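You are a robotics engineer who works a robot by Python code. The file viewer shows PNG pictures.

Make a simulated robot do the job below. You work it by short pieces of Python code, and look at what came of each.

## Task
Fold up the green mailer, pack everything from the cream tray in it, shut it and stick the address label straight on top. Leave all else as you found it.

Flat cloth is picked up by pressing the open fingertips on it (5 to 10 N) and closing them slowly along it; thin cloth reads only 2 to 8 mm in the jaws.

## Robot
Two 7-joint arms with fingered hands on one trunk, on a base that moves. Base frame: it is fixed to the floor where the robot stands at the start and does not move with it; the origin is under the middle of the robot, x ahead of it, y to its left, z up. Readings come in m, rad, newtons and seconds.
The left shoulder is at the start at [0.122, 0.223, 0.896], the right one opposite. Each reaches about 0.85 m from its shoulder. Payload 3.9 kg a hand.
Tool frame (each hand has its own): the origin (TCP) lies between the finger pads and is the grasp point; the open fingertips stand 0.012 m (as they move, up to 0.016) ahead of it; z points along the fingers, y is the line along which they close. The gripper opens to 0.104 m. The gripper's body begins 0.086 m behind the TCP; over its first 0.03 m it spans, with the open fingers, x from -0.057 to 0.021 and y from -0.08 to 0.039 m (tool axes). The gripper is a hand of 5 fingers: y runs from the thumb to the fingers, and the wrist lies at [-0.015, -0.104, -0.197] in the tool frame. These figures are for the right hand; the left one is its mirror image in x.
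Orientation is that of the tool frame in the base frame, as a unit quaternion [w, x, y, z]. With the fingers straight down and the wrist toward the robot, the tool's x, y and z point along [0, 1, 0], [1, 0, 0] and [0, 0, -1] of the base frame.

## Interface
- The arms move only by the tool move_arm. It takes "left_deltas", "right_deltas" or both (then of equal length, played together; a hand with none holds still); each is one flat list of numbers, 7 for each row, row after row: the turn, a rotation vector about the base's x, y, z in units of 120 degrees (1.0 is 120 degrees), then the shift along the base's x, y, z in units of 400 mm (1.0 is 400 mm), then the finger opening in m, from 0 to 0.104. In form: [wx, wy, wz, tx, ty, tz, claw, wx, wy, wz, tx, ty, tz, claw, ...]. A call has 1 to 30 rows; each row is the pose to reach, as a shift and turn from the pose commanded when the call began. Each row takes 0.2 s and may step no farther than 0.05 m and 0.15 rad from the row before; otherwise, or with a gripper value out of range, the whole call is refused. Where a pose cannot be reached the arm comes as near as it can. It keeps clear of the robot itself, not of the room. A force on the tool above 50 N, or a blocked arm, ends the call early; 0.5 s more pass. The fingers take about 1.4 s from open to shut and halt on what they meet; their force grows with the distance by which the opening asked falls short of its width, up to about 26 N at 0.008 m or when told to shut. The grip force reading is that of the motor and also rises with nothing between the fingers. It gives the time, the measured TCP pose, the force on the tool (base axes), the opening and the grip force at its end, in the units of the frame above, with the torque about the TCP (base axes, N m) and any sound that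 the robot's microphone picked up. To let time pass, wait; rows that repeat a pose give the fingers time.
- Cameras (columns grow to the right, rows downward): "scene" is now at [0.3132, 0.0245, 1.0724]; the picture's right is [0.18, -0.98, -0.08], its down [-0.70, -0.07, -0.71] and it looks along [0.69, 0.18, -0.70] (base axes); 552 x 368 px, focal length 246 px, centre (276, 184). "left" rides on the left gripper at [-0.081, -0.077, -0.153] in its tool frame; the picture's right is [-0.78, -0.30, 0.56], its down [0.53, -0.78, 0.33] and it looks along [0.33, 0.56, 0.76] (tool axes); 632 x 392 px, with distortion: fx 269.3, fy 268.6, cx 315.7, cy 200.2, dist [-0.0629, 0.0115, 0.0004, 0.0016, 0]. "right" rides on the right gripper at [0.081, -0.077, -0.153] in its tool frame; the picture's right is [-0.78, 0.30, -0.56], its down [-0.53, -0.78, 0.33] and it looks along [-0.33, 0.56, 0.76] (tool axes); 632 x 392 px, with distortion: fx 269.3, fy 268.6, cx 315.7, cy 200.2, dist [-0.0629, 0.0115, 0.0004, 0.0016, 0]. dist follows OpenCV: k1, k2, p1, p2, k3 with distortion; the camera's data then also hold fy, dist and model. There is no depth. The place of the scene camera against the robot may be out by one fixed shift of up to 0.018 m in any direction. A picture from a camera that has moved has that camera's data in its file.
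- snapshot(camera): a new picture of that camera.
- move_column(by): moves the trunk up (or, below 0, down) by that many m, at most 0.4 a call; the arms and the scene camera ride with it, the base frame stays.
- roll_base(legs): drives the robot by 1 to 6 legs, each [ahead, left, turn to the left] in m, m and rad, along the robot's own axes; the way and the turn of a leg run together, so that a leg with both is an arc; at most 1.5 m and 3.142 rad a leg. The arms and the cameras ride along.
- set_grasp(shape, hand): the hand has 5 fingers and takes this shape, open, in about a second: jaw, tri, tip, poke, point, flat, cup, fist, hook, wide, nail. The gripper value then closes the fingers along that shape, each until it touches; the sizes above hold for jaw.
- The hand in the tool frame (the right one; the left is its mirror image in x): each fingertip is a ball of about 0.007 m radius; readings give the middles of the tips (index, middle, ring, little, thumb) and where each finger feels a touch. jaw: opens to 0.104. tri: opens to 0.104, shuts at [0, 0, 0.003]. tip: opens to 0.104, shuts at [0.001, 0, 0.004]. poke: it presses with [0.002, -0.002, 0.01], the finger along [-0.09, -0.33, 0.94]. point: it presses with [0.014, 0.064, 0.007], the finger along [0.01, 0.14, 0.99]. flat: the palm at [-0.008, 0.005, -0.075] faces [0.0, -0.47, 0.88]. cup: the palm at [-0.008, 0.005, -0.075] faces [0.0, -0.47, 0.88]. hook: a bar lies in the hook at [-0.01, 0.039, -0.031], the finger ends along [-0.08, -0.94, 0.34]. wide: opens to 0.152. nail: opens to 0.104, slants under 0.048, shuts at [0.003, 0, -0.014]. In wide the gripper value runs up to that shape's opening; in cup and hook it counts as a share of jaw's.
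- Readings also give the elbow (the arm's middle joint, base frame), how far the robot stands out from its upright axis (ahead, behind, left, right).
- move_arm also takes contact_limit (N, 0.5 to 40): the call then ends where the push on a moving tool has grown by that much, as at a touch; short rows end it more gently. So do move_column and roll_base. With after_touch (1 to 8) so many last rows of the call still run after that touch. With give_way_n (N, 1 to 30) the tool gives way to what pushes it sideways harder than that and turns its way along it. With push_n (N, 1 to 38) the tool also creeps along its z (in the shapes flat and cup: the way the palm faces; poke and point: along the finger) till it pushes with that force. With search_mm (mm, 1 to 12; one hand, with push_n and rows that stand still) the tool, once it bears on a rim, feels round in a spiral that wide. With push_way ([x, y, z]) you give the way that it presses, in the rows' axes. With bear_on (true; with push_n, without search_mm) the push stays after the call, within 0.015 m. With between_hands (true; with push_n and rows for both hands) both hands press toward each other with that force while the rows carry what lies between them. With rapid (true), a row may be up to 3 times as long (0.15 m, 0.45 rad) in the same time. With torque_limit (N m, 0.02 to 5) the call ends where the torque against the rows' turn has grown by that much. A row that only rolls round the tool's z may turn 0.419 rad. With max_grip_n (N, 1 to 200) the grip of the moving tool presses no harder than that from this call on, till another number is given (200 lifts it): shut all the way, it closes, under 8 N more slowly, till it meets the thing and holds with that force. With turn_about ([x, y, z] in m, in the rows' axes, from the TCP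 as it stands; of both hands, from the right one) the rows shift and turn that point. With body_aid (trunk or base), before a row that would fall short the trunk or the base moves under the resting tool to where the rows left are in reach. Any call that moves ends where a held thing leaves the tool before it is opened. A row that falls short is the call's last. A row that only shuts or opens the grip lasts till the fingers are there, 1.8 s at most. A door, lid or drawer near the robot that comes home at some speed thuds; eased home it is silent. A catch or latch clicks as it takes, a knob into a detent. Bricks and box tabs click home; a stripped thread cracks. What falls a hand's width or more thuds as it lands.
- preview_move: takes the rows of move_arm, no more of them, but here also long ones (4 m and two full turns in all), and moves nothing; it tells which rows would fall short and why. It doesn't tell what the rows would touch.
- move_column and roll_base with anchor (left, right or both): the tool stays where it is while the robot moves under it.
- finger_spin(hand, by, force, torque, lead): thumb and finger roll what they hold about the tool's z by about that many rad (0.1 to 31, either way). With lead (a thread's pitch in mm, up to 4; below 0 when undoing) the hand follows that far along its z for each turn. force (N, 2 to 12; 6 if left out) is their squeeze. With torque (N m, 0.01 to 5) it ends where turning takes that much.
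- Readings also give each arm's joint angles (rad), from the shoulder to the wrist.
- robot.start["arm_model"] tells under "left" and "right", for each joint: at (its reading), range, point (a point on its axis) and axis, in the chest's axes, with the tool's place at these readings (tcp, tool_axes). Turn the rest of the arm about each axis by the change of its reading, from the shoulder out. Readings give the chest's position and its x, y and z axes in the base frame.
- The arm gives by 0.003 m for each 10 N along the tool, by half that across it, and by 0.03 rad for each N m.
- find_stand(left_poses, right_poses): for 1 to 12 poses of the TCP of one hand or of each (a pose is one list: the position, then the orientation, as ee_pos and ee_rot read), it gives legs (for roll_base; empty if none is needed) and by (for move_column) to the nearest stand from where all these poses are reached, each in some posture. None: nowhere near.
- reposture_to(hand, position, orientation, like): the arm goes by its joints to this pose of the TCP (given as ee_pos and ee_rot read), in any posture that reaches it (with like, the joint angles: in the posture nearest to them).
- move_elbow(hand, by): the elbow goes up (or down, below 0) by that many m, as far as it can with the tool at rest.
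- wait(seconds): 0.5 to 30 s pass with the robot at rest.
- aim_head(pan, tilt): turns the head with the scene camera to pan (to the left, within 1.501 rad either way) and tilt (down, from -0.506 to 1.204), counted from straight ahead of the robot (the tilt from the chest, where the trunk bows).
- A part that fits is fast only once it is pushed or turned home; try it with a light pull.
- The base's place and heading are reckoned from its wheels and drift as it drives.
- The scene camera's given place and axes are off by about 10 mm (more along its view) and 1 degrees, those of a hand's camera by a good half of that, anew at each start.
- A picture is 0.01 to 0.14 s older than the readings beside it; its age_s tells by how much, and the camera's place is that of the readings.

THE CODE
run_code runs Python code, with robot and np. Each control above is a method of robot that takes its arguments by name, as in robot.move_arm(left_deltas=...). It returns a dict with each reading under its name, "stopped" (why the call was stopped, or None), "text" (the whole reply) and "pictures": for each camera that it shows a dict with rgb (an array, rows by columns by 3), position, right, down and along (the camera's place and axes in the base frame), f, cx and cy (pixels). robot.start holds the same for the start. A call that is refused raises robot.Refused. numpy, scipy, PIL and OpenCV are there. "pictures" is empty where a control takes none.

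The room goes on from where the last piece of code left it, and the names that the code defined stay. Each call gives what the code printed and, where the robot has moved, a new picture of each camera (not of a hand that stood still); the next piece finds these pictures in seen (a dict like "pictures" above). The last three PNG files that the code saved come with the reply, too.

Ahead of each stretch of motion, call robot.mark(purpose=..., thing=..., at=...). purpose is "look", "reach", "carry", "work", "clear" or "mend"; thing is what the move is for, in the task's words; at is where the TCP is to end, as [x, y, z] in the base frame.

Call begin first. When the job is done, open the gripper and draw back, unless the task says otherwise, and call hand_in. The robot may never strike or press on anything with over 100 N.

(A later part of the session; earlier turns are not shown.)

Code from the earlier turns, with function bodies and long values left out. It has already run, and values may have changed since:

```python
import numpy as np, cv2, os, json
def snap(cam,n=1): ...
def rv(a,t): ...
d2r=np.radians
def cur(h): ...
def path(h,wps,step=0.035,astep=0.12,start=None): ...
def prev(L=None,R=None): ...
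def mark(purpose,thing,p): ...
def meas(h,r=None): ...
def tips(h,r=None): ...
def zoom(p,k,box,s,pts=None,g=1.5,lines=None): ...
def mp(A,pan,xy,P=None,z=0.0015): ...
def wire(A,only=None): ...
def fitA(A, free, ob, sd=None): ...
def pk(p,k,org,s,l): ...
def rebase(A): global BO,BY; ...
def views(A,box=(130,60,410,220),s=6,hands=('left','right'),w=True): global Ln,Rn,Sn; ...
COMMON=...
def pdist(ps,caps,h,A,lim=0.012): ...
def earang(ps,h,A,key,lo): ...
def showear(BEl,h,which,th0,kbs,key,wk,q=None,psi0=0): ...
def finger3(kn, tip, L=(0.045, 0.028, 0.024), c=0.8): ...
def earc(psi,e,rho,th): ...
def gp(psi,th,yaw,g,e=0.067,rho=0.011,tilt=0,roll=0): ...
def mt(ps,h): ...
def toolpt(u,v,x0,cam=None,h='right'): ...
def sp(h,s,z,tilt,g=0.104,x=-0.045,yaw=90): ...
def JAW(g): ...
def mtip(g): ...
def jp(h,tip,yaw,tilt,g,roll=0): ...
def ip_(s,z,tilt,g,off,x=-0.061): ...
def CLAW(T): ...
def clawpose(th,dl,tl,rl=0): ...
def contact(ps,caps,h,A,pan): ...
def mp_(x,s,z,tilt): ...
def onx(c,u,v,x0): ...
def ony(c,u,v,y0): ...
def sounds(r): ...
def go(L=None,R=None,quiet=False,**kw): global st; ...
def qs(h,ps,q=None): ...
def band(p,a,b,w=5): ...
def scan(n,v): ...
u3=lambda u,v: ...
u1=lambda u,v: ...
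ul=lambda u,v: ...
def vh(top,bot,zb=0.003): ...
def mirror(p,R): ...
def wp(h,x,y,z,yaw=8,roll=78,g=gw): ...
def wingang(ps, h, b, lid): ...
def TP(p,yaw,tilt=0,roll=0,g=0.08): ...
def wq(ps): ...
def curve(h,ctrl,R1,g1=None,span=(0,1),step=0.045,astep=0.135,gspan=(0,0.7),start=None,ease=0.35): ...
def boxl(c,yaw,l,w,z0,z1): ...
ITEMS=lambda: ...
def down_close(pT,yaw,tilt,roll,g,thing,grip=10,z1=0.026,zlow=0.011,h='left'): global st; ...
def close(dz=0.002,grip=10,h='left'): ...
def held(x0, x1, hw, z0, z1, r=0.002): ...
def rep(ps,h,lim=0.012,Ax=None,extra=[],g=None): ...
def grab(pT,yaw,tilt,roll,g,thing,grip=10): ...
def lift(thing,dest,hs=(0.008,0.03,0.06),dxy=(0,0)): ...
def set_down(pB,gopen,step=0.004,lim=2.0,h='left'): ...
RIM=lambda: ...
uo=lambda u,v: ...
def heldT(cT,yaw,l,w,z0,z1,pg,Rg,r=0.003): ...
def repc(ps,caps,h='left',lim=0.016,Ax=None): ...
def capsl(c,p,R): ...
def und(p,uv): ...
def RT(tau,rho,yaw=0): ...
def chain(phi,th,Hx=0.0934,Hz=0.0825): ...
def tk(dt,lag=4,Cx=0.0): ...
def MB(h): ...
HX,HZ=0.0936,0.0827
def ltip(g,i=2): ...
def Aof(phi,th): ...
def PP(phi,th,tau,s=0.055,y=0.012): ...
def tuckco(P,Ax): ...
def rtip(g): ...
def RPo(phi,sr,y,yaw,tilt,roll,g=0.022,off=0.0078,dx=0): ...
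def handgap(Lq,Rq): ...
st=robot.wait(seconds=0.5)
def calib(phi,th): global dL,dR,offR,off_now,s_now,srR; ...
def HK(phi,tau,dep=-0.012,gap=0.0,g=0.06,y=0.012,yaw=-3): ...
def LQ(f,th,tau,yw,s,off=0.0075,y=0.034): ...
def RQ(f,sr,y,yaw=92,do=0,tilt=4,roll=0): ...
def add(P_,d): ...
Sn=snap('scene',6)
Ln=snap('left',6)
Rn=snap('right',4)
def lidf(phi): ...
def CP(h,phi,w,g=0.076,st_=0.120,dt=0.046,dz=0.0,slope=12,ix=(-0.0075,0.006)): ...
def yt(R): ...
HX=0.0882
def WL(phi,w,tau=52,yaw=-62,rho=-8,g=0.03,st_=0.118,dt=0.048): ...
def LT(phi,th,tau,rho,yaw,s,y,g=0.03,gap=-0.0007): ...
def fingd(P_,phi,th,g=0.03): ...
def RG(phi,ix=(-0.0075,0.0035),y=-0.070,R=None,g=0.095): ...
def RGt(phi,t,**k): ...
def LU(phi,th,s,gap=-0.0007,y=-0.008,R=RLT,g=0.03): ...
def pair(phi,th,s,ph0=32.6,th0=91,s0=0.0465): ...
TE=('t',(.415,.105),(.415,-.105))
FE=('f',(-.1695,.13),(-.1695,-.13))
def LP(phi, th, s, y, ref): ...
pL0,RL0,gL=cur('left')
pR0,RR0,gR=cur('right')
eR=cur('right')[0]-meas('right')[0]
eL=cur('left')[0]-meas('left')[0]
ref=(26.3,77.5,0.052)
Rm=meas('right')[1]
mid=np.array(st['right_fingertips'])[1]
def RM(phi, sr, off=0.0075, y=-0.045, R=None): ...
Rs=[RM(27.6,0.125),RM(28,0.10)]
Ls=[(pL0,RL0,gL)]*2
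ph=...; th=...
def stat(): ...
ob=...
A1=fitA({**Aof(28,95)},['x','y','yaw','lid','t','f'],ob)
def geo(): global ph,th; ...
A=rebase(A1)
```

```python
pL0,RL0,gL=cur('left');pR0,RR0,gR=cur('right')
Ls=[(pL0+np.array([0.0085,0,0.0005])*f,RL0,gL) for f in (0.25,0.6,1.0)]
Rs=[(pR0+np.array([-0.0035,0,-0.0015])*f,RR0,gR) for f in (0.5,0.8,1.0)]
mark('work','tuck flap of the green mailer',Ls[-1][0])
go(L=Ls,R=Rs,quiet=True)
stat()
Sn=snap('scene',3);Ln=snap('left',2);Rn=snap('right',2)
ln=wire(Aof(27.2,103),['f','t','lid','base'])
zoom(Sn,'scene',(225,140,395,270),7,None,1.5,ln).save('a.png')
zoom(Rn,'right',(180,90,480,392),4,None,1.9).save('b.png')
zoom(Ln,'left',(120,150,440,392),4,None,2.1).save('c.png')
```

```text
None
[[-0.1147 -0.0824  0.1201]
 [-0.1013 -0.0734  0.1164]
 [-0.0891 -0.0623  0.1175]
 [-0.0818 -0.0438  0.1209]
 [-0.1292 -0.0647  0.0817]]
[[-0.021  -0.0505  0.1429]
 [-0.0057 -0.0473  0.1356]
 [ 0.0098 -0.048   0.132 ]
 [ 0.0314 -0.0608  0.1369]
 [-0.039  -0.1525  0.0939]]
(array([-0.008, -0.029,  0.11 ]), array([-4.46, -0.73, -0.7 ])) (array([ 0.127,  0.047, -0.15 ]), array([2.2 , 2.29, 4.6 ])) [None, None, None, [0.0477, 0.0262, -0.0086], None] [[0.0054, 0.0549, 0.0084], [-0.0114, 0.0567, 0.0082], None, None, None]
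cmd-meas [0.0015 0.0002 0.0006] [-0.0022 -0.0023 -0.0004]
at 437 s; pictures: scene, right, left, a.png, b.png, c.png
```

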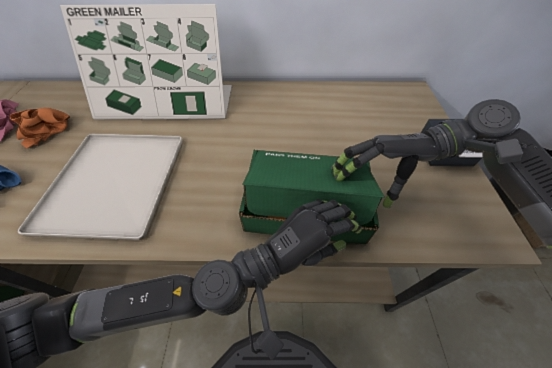

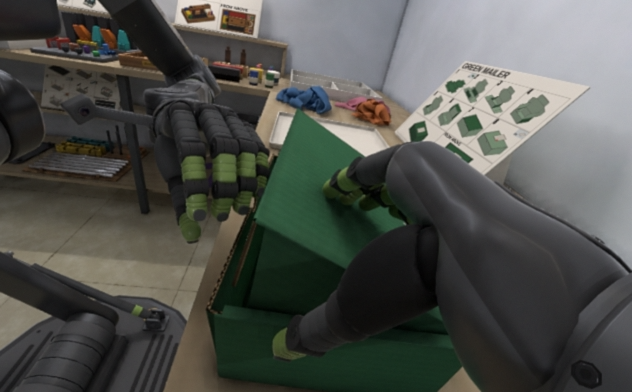

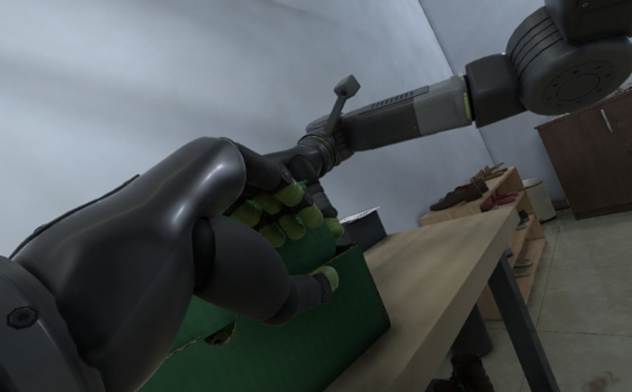

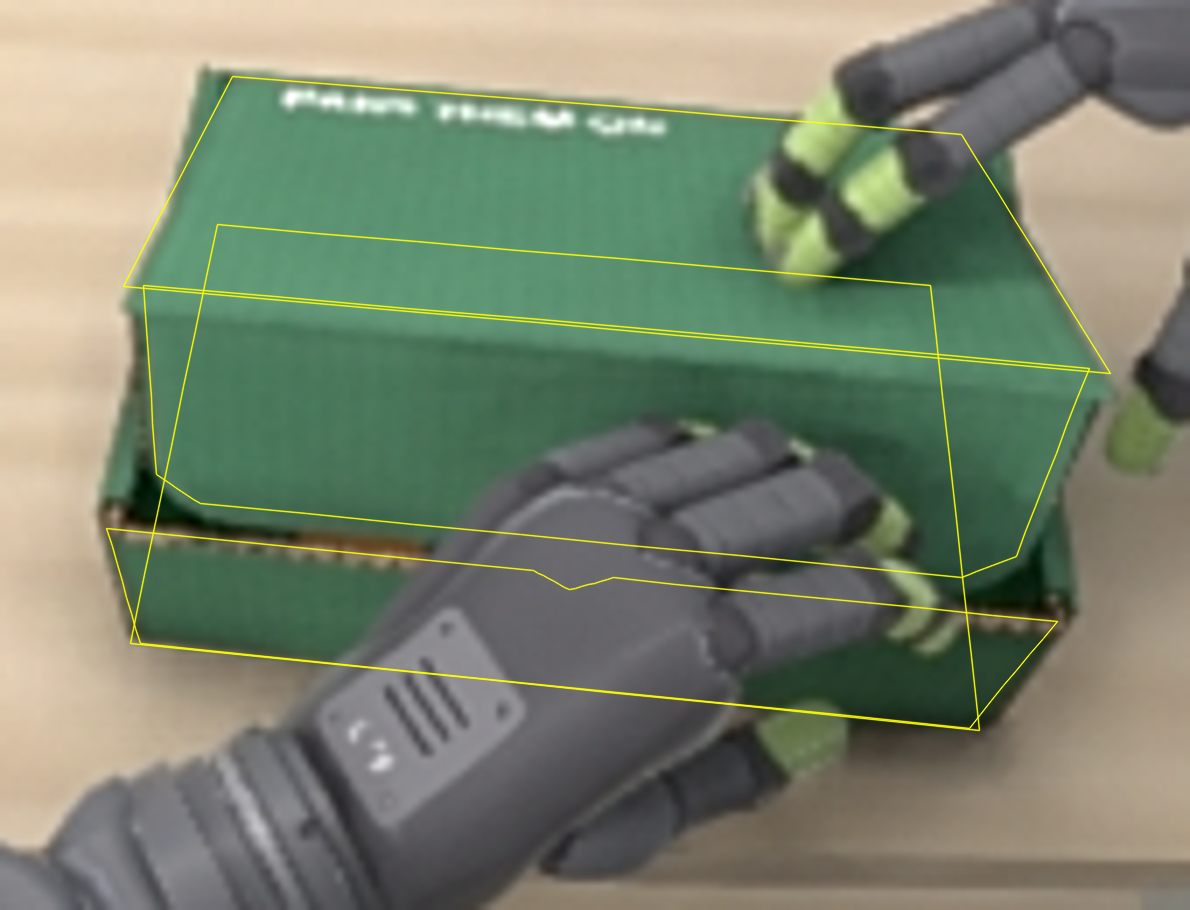

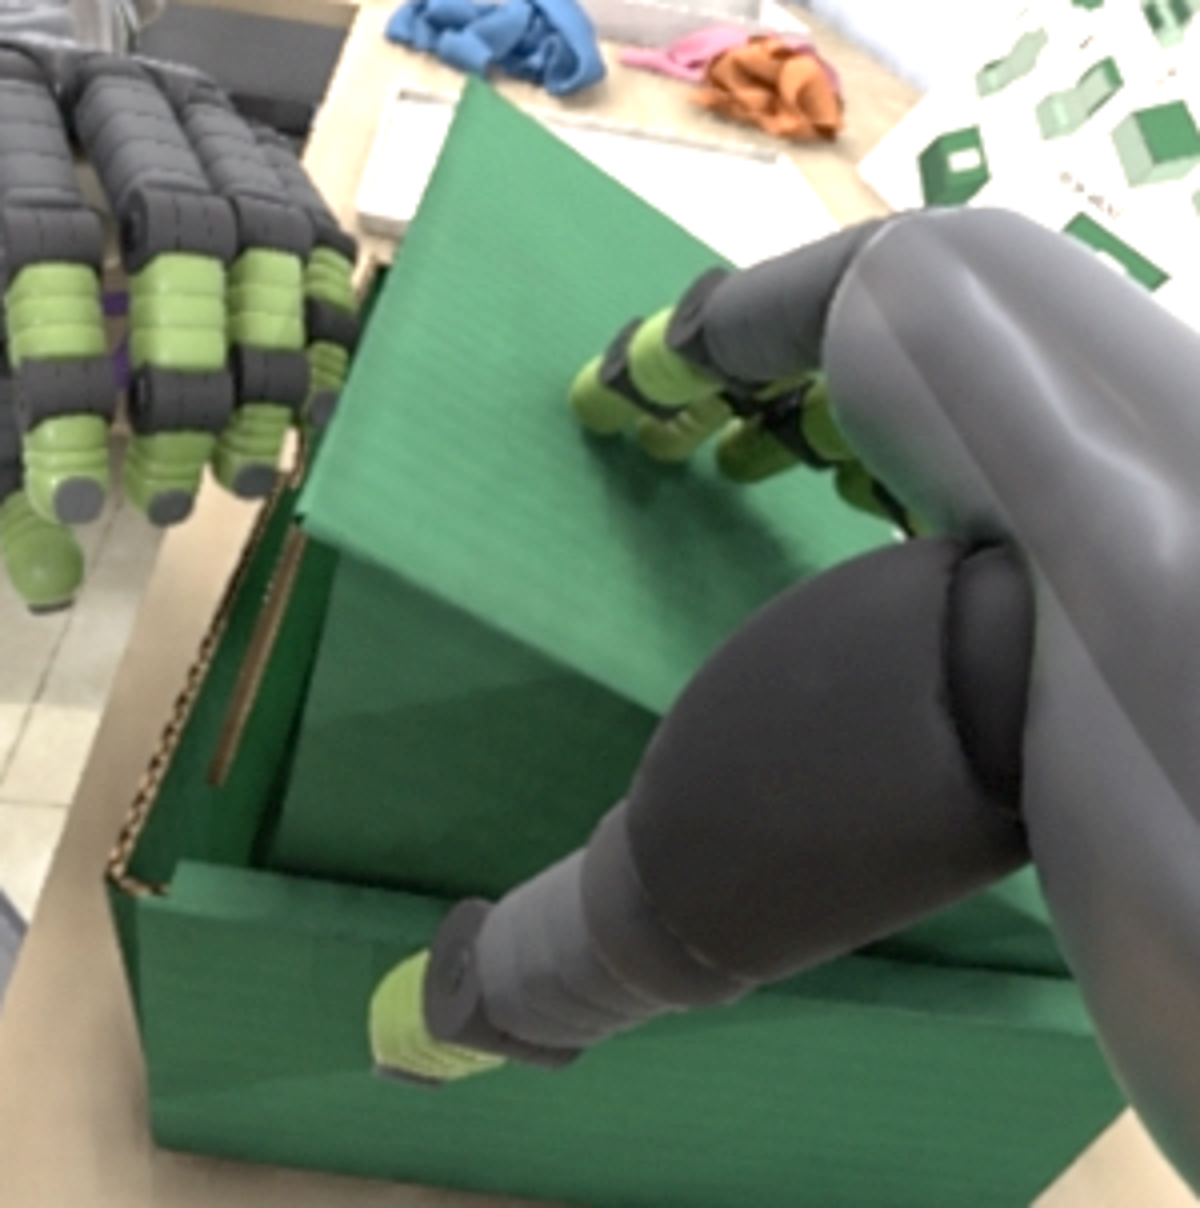

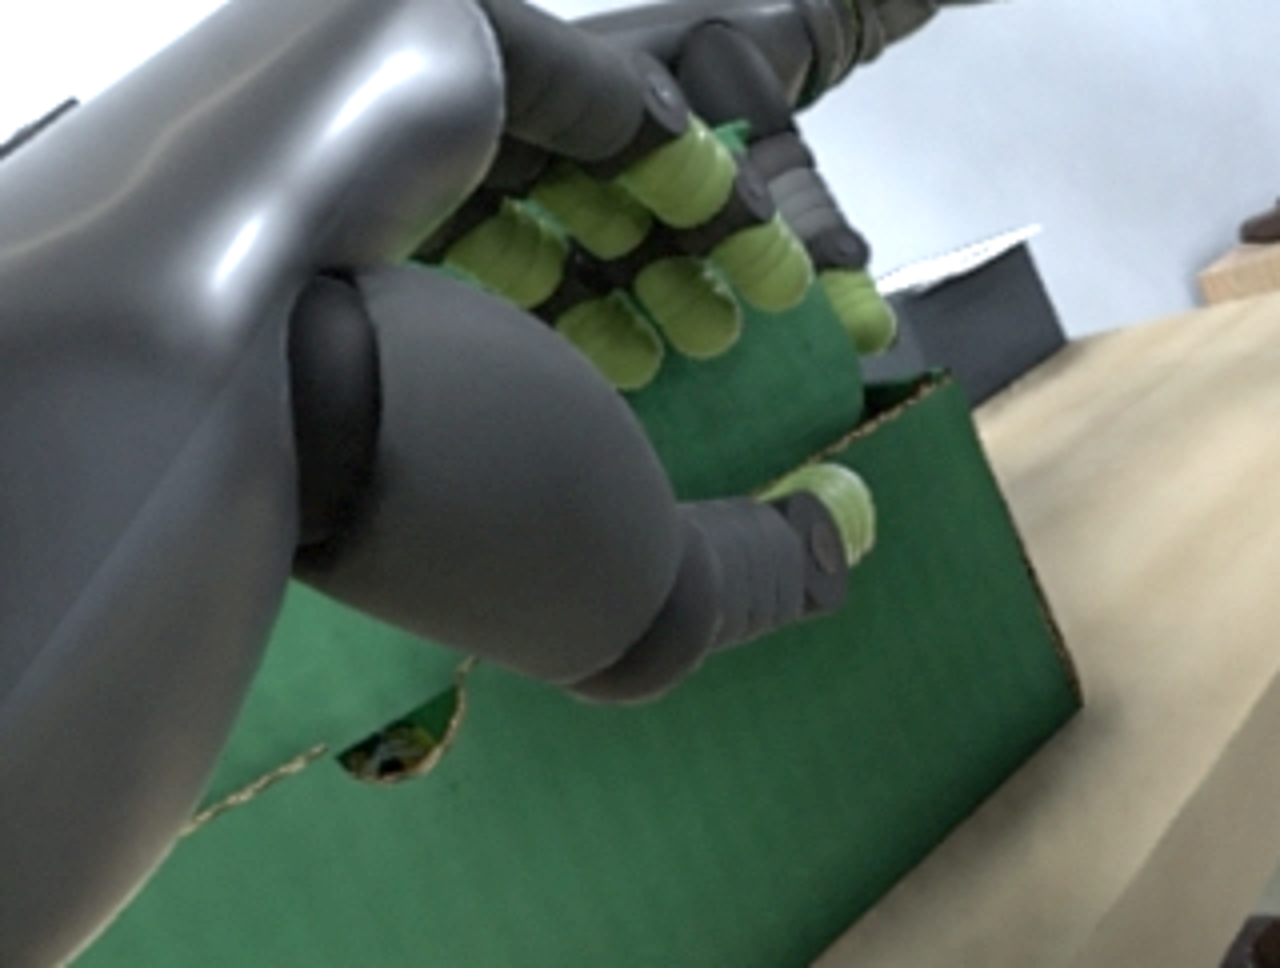

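```python
pL0,RL0,gL=cur('left');pR0,RR0,gR=cur('right')
H3=np.array([HX,0,HZ])
def RArc(dphi,k=1.0,dy=0):
    # turn the right hand with the lid about its hinge by dphi (closing)
    Q=rv([0,1,0],-d2r(dphi));c=tips('right')[1];Qk=rv([0,1,0],-d2r(dphi*k))
    c1=H3+Q@(c-H3)
    return c1+Qk@(pR0-c)+[0,dy,0],Qk@RR0,gR
dp=[2.5,5,7.5,10,13,16,19,21.5]
Rs=[RArc(d) for d in dp]
print([ (q[0]+q[1]@np.array(st['right_fingertips'])[1]).round(4) for q in Rs])
off=[(-0.002,0,-0.005),(-0.005,0,-0.010),(-0.011,0,-0.012),(-0.017,0.002,-0.010),(-0.022,0.006,-0.006),(-0.026,0.011,-0.001),(-0.029,0.017,0.004),(-0.031,0.023,0.009)]
Ls=[(pL0+np.array(o),RL0,gL) for o in off]
for d,l_,r_ in zip(dp,Ls,Rs):
    Ax=Aof(25.5-d,100 if d<6 else 93);print(d,pdist(l_,JAW(gL),'left',Ax,0.01),pdist(r_,JAW(gR)+COMMON,'right',Ax,0.012),handgap(l_,r_)[0])
r=prev(L=Ls,R=Rs)
```

```text
[array([-0.0101, -0.0496,  0.1309]), array([-0.0121, -0.0496,  0.1265]), array([-0.0139, -0.0496,  0.1221]), array([-0.0156, -0.0496,  0.1176]), array([-0.0173, -0.0496,  0.1121]), array([-0.0186, -0.0496,  0.1066]), array([-0.0198, -0.0496,  0.101 ]), array([-0.0204, -0.0496,  0.0962])]
2.5 {'t': (-1.5, 11.9, '-')} {'lid': (-1.6, 5.9, '-')} 0.047
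5 {'t': (0.6, 11.9, '-')} {'lid': (-1.6, 5.9, '-')} 0.048
7.5 {'t': (2.8, 11.9, '-')} {'lid': (-1.7, 5.9, '-')} 0.051
10 {'t': (9.8, 11.9, '-')} {'lid': (-1.7, 5.9, '-')} 0.053
13 {} {'lid': (-1.8, 5.9, '-')} 0.056
16 {} {'lid': (-1.9, 5.9, '-')} 0.06
19 {} {'lid': (-1.9, 5.9, '-')} 0.066
21.5 {} {'lid': (-2.0, 5.9, '-')} 0.07
preview 8 every row is in reach
left fingertips at the last pose, as now bent (base frame): [[0.389, 0.095, 0.913], [0.4, 0.108, 0.91], [0.408, 0.122, 0.91], [0.412, 0.141, 0.914], [0.371, 0.109, 0.876]]
right fingertips at the last pose, as now bent (base frame): [[0.491, 0.13, 0.877], [0.505, 0.138, 0.877], [0.521, 0.144, 0.88], [0.541, 0.138, 0.892], [0.52, 0.034, 0.827]]
at 437 s; pictures: scene
```

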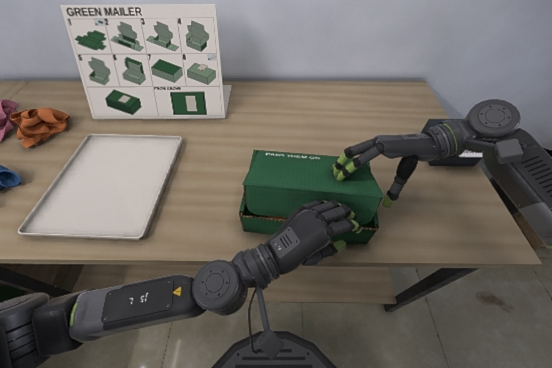

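```python
mark('work','lid of the green mailer',Rs[-1][0])
go(L=Ls,R=Rs,contact_limit=10,quiet=True)
stat()
views(Aof(3.5,90),(200,110,420,280),5)
```

```text
None
[[-0.1452 -0.0588  0.1312]
 [-0.1317 -0.0498  0.1275]
 [-0.1195 -0.0388  0.1287]
 [-0.1105 -0.0215  0.1329]
 [-0.1596 -0.0395  0.0941]]
[[-0.0371 -0.0548  0.094 ]
 [-0.0198 -0.046   0.0969]
 [-0.0039 -0.0466  0.0992]
 [ 0.0142 -0.0586  0.112 ]
 [-0.0356 -0.1515  0.0468]]
(array([0.005, 0.019, 0.03 ]), array([ 0.33, -0.3 ,  0.6 ])) (array([ 0.067, -0.019,  0.05 ]), array([-0.49,  0.86,  1.8 ])) None [[0.0051, 0.0468, 0.0088], None, None, None, None]
cmd-meas [ 0.001  -0.0005 -0.0015] [-0.0006 -0.0035 -0.001 ]
at 442 s; pictures: scene, right, left, a.png, b.png, c.png
```

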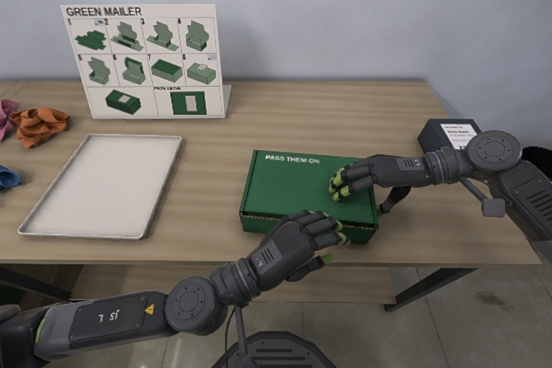

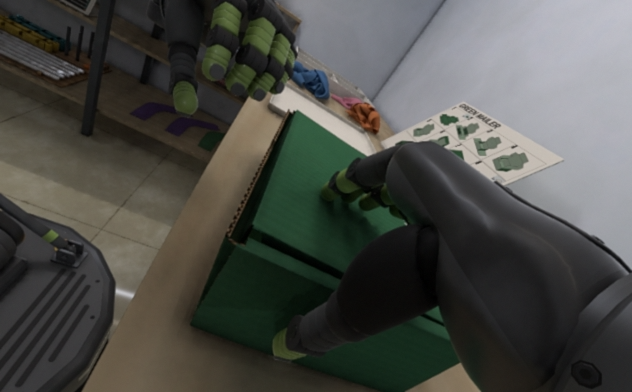

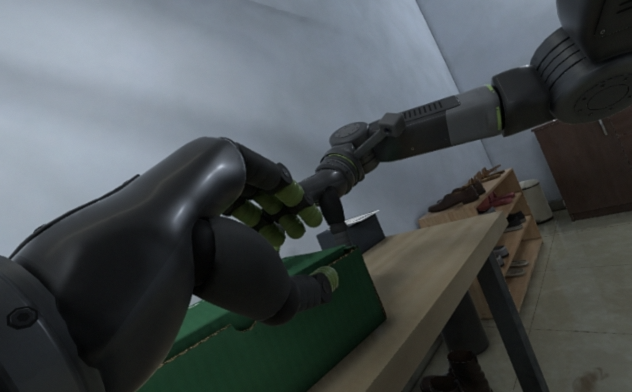

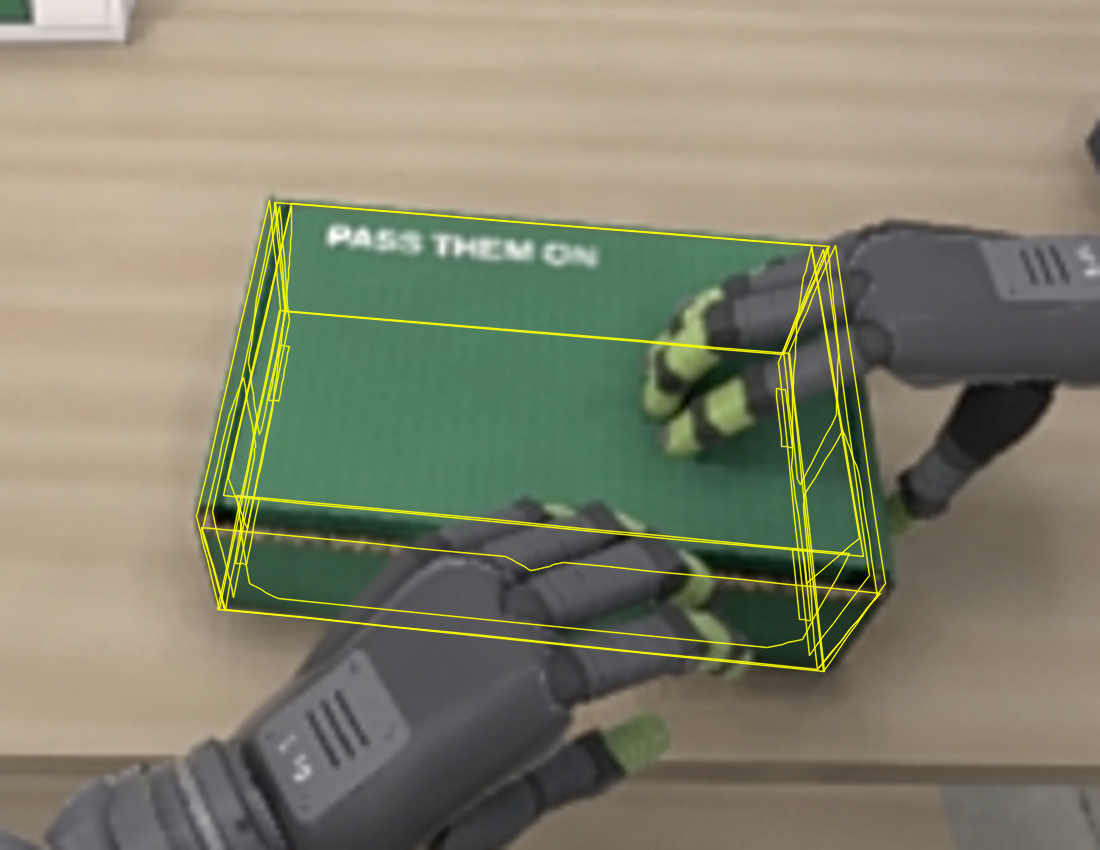

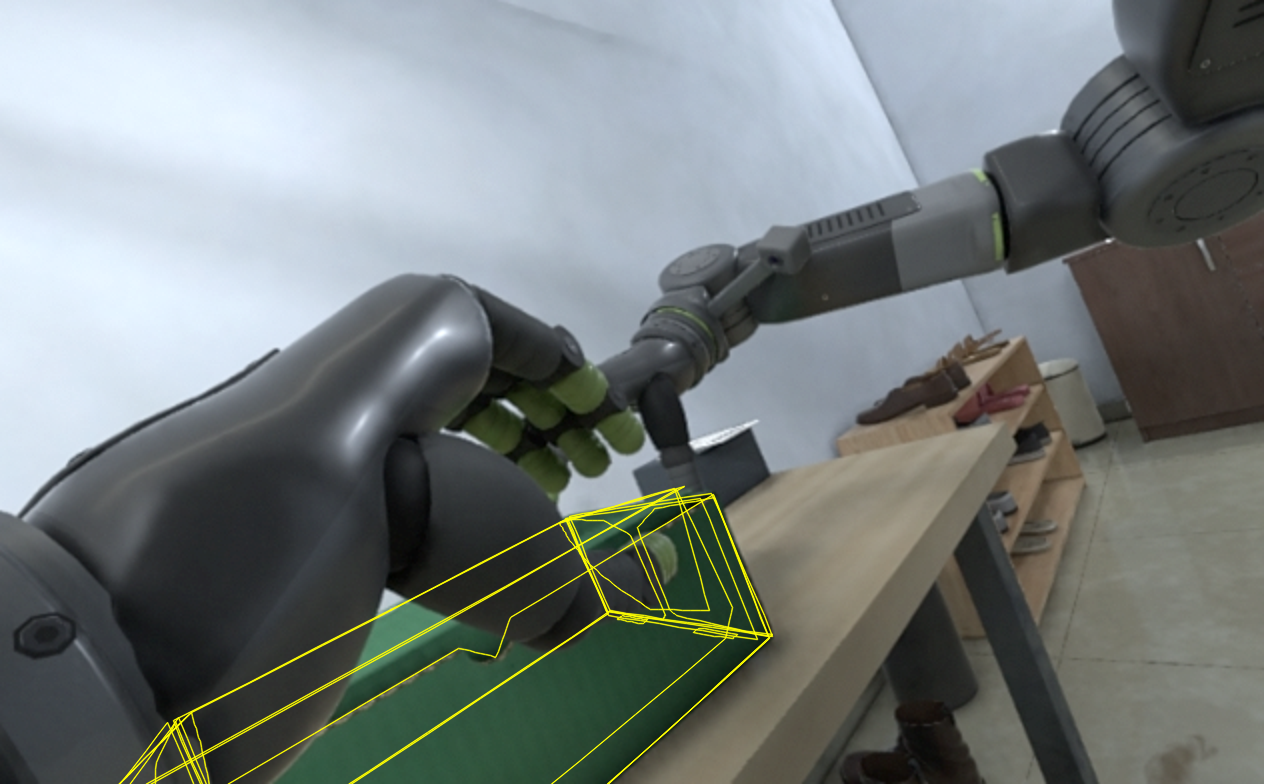

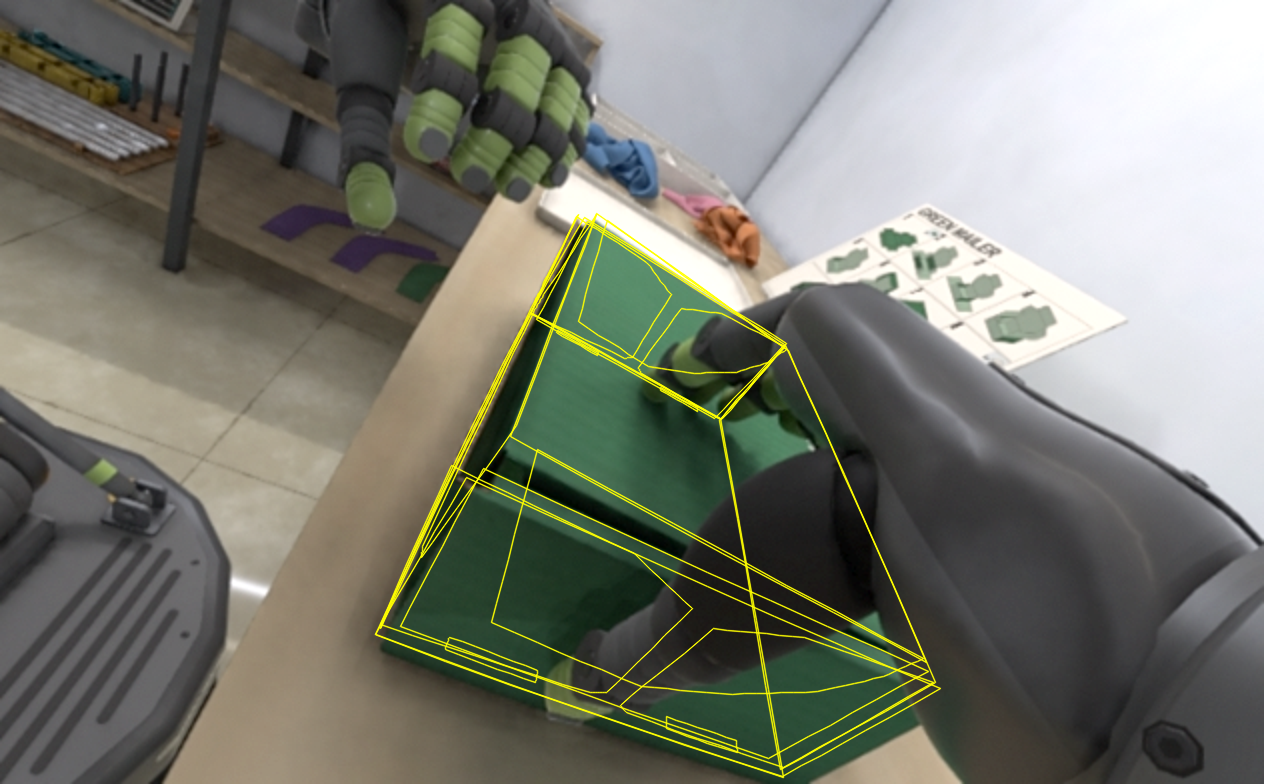

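```python
pR0,RR0,gR=cur('right')
Rs=path('right',[(pR0+[0,0,-0.016],None,None,0.003)])
mark('work','lid of the green mailer',pR0+[0,0,-0.007])
go(R=Rs,contact_limit=9,quiet=True)
stat()
views(Aof(0,90),(200,110,420,280),5,w=False)
```

```text
!! off right 0.0053 0.009
None
[[-0.145  -0.0584  0.1306]
 [-0.1315 -0.0494  0.127 ]
 [-0.1194 -0.0384  0.1281]
 [-0.1104 -0.021   0.1324]
 [-0.1594 -0.0392  0.0935]]
[[-0.0388 -0.0525  0.0852]
 [-0.0206 -0.0468  0.0867]
 [-0.0053 -0.0487  0.088 ]
 [ 0.0129 -0.0608  0.1006]
 [-0.0367 -0.1528  0.0339]]
(array([-0.004,  0.022, -0.01 ]), array([ 0.45, -0.23,  0.3 ])) (array([ 0.499, -0.036,  0.02 ]), array([-0.28, -1.38,  8.1 ])) None [[0.0053, 0.0515, 0.0081], [-0.014, 0.0606, 0.0101], [-0.0284, 0.0568, 0.0055], None, None]
cmd-meas [ 0.0008 -0.0009 -0.0009] [ 0.0006 -0.0018 -0.0049]
at 447 s; pictures: scene, right, a.png, b.png, c.png
```

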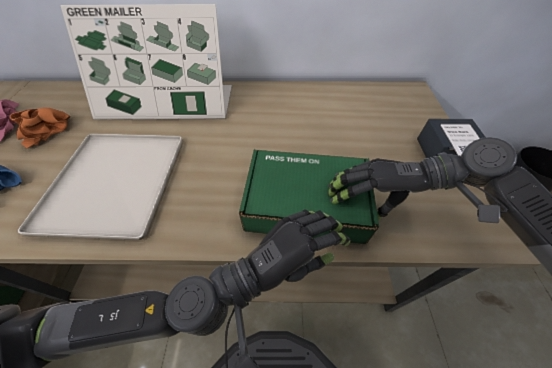

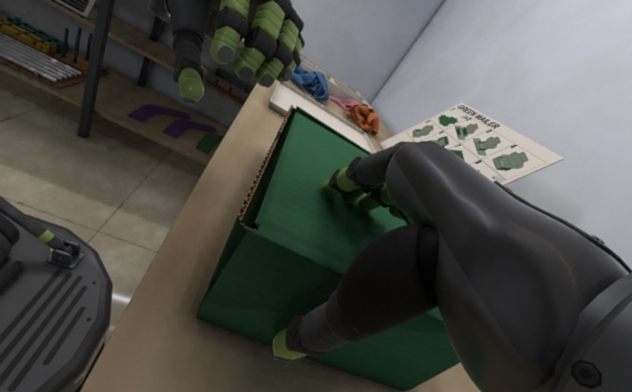

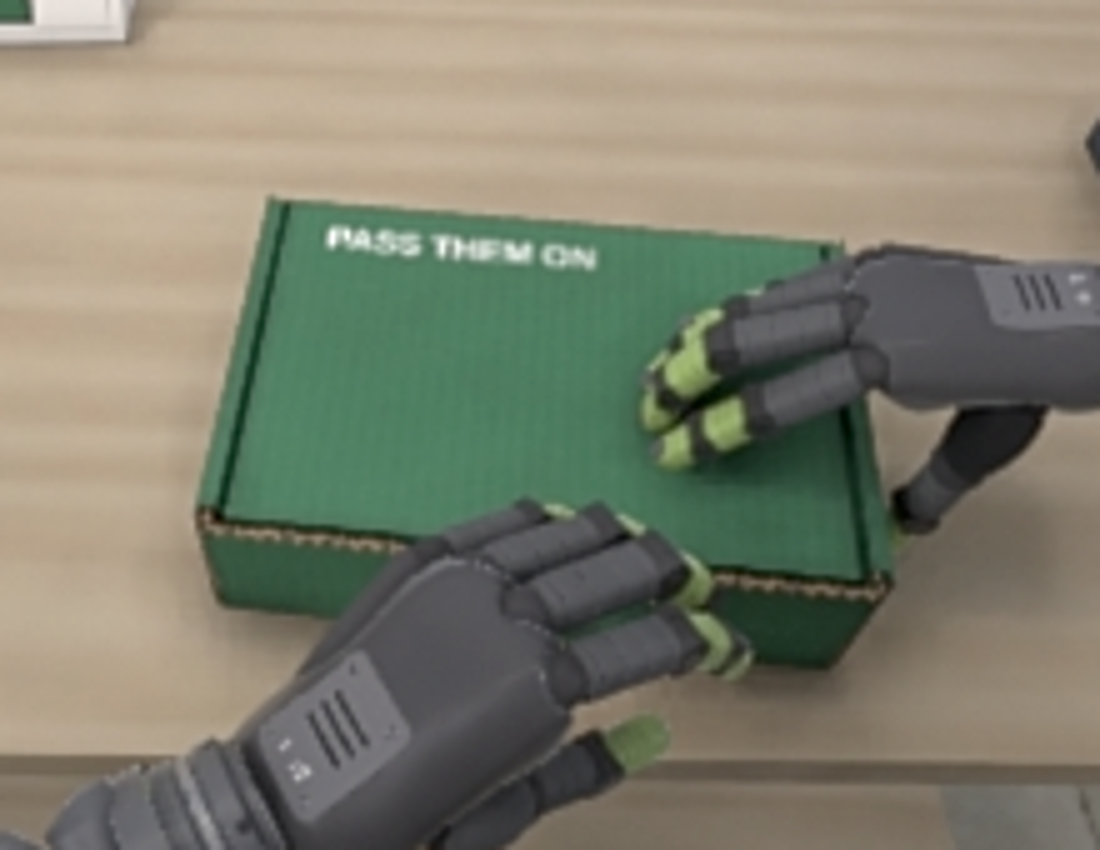

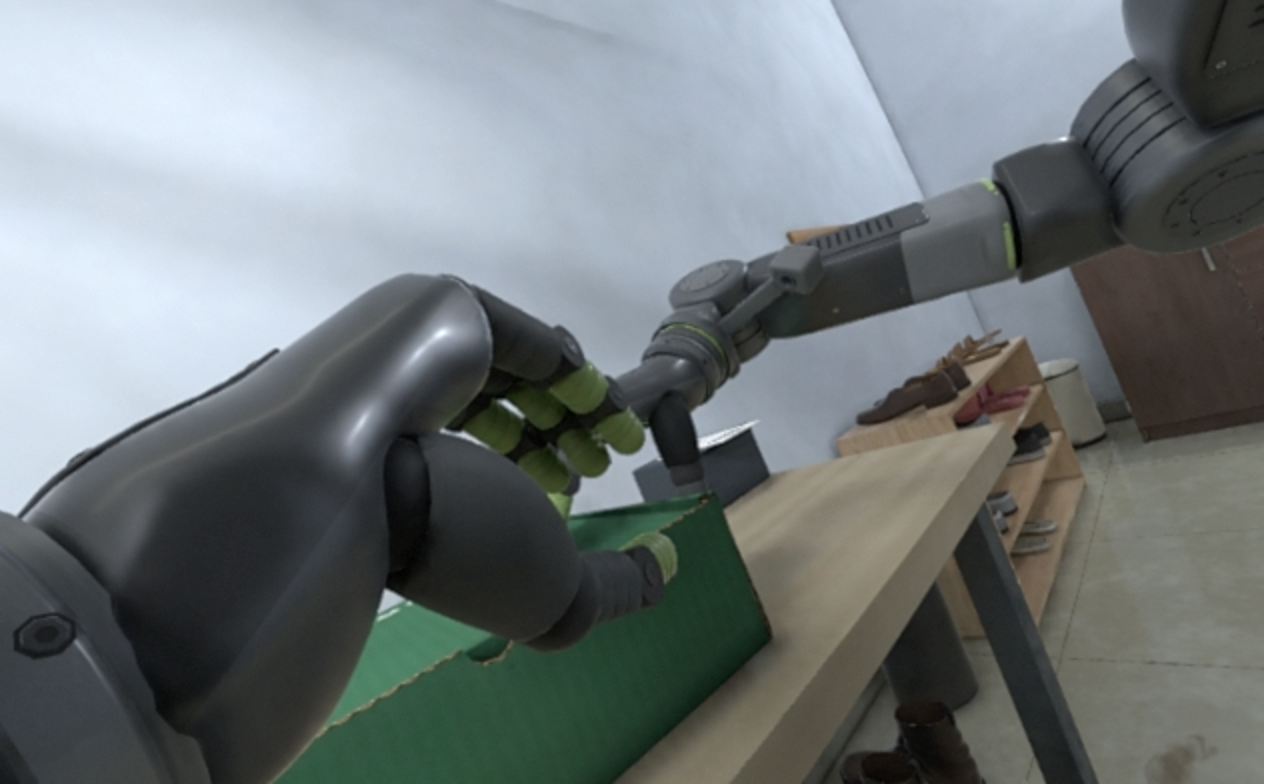

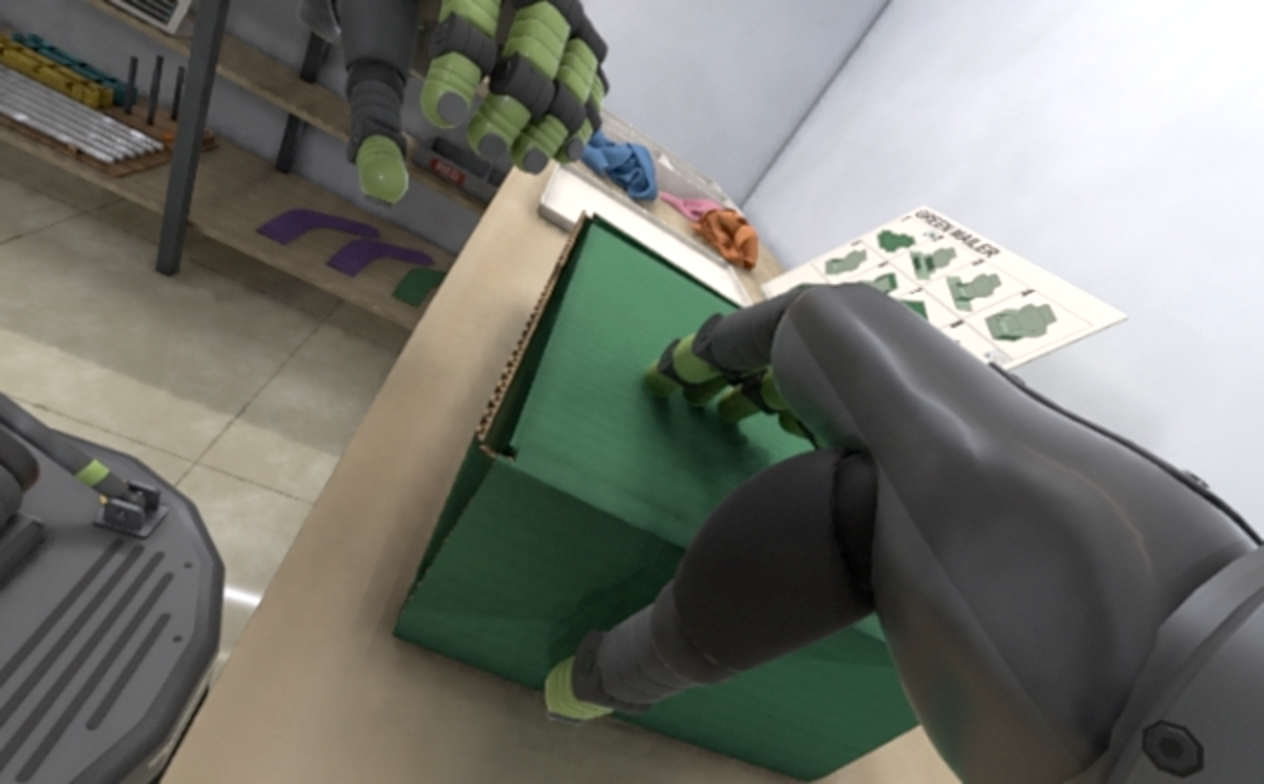

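```python
pR0,RR0,gR=cur('right')
Rs=path('right',[(pR0+[0,0,0.012],None,None,0.006),(pR0+[0,-0.008,0.034],None,None,0.012)])
mark('clear','lid of the green mailer',Rs[-1][0])
go(R=Rs,quiet=True)
stat()
views(Aof(0,90),(200,110,420,280),5,w=False)
```

```text
None
[[-0.1444 -0.0582  0.1307]
 [-0.1309 -0.0492  0.127 ]
 [-0.1188 -0.0382  0.1282]
 [-0.1097 -0.0208  0.1324]
 [-0.1588 -0.039   0.0936]]
[[-0.0366 -0.0597  0.1133]
 [-0.0204 -0.0563  0.1127]
 [-0.0038 -0.0568  0.1146]
 [ 0.0143 -0.0686  0.1275]
 [-0.0354 -0.1618  0.0626]]
(array([0.012, 0.007, 0.01 ]), array([-0.17,  0.15,  0.3 ])) (array([ 0.01 , -0.003,  0.   ]), array([-0.48,  0.13, -0.2 ])) None None
cmd-meas [ 0.0002 -0.0011 -0.001 ] [-0.0008 -0.0013  0.0014]
at 451 s; pictures: scene, right, a.png, b.png, c.png
```

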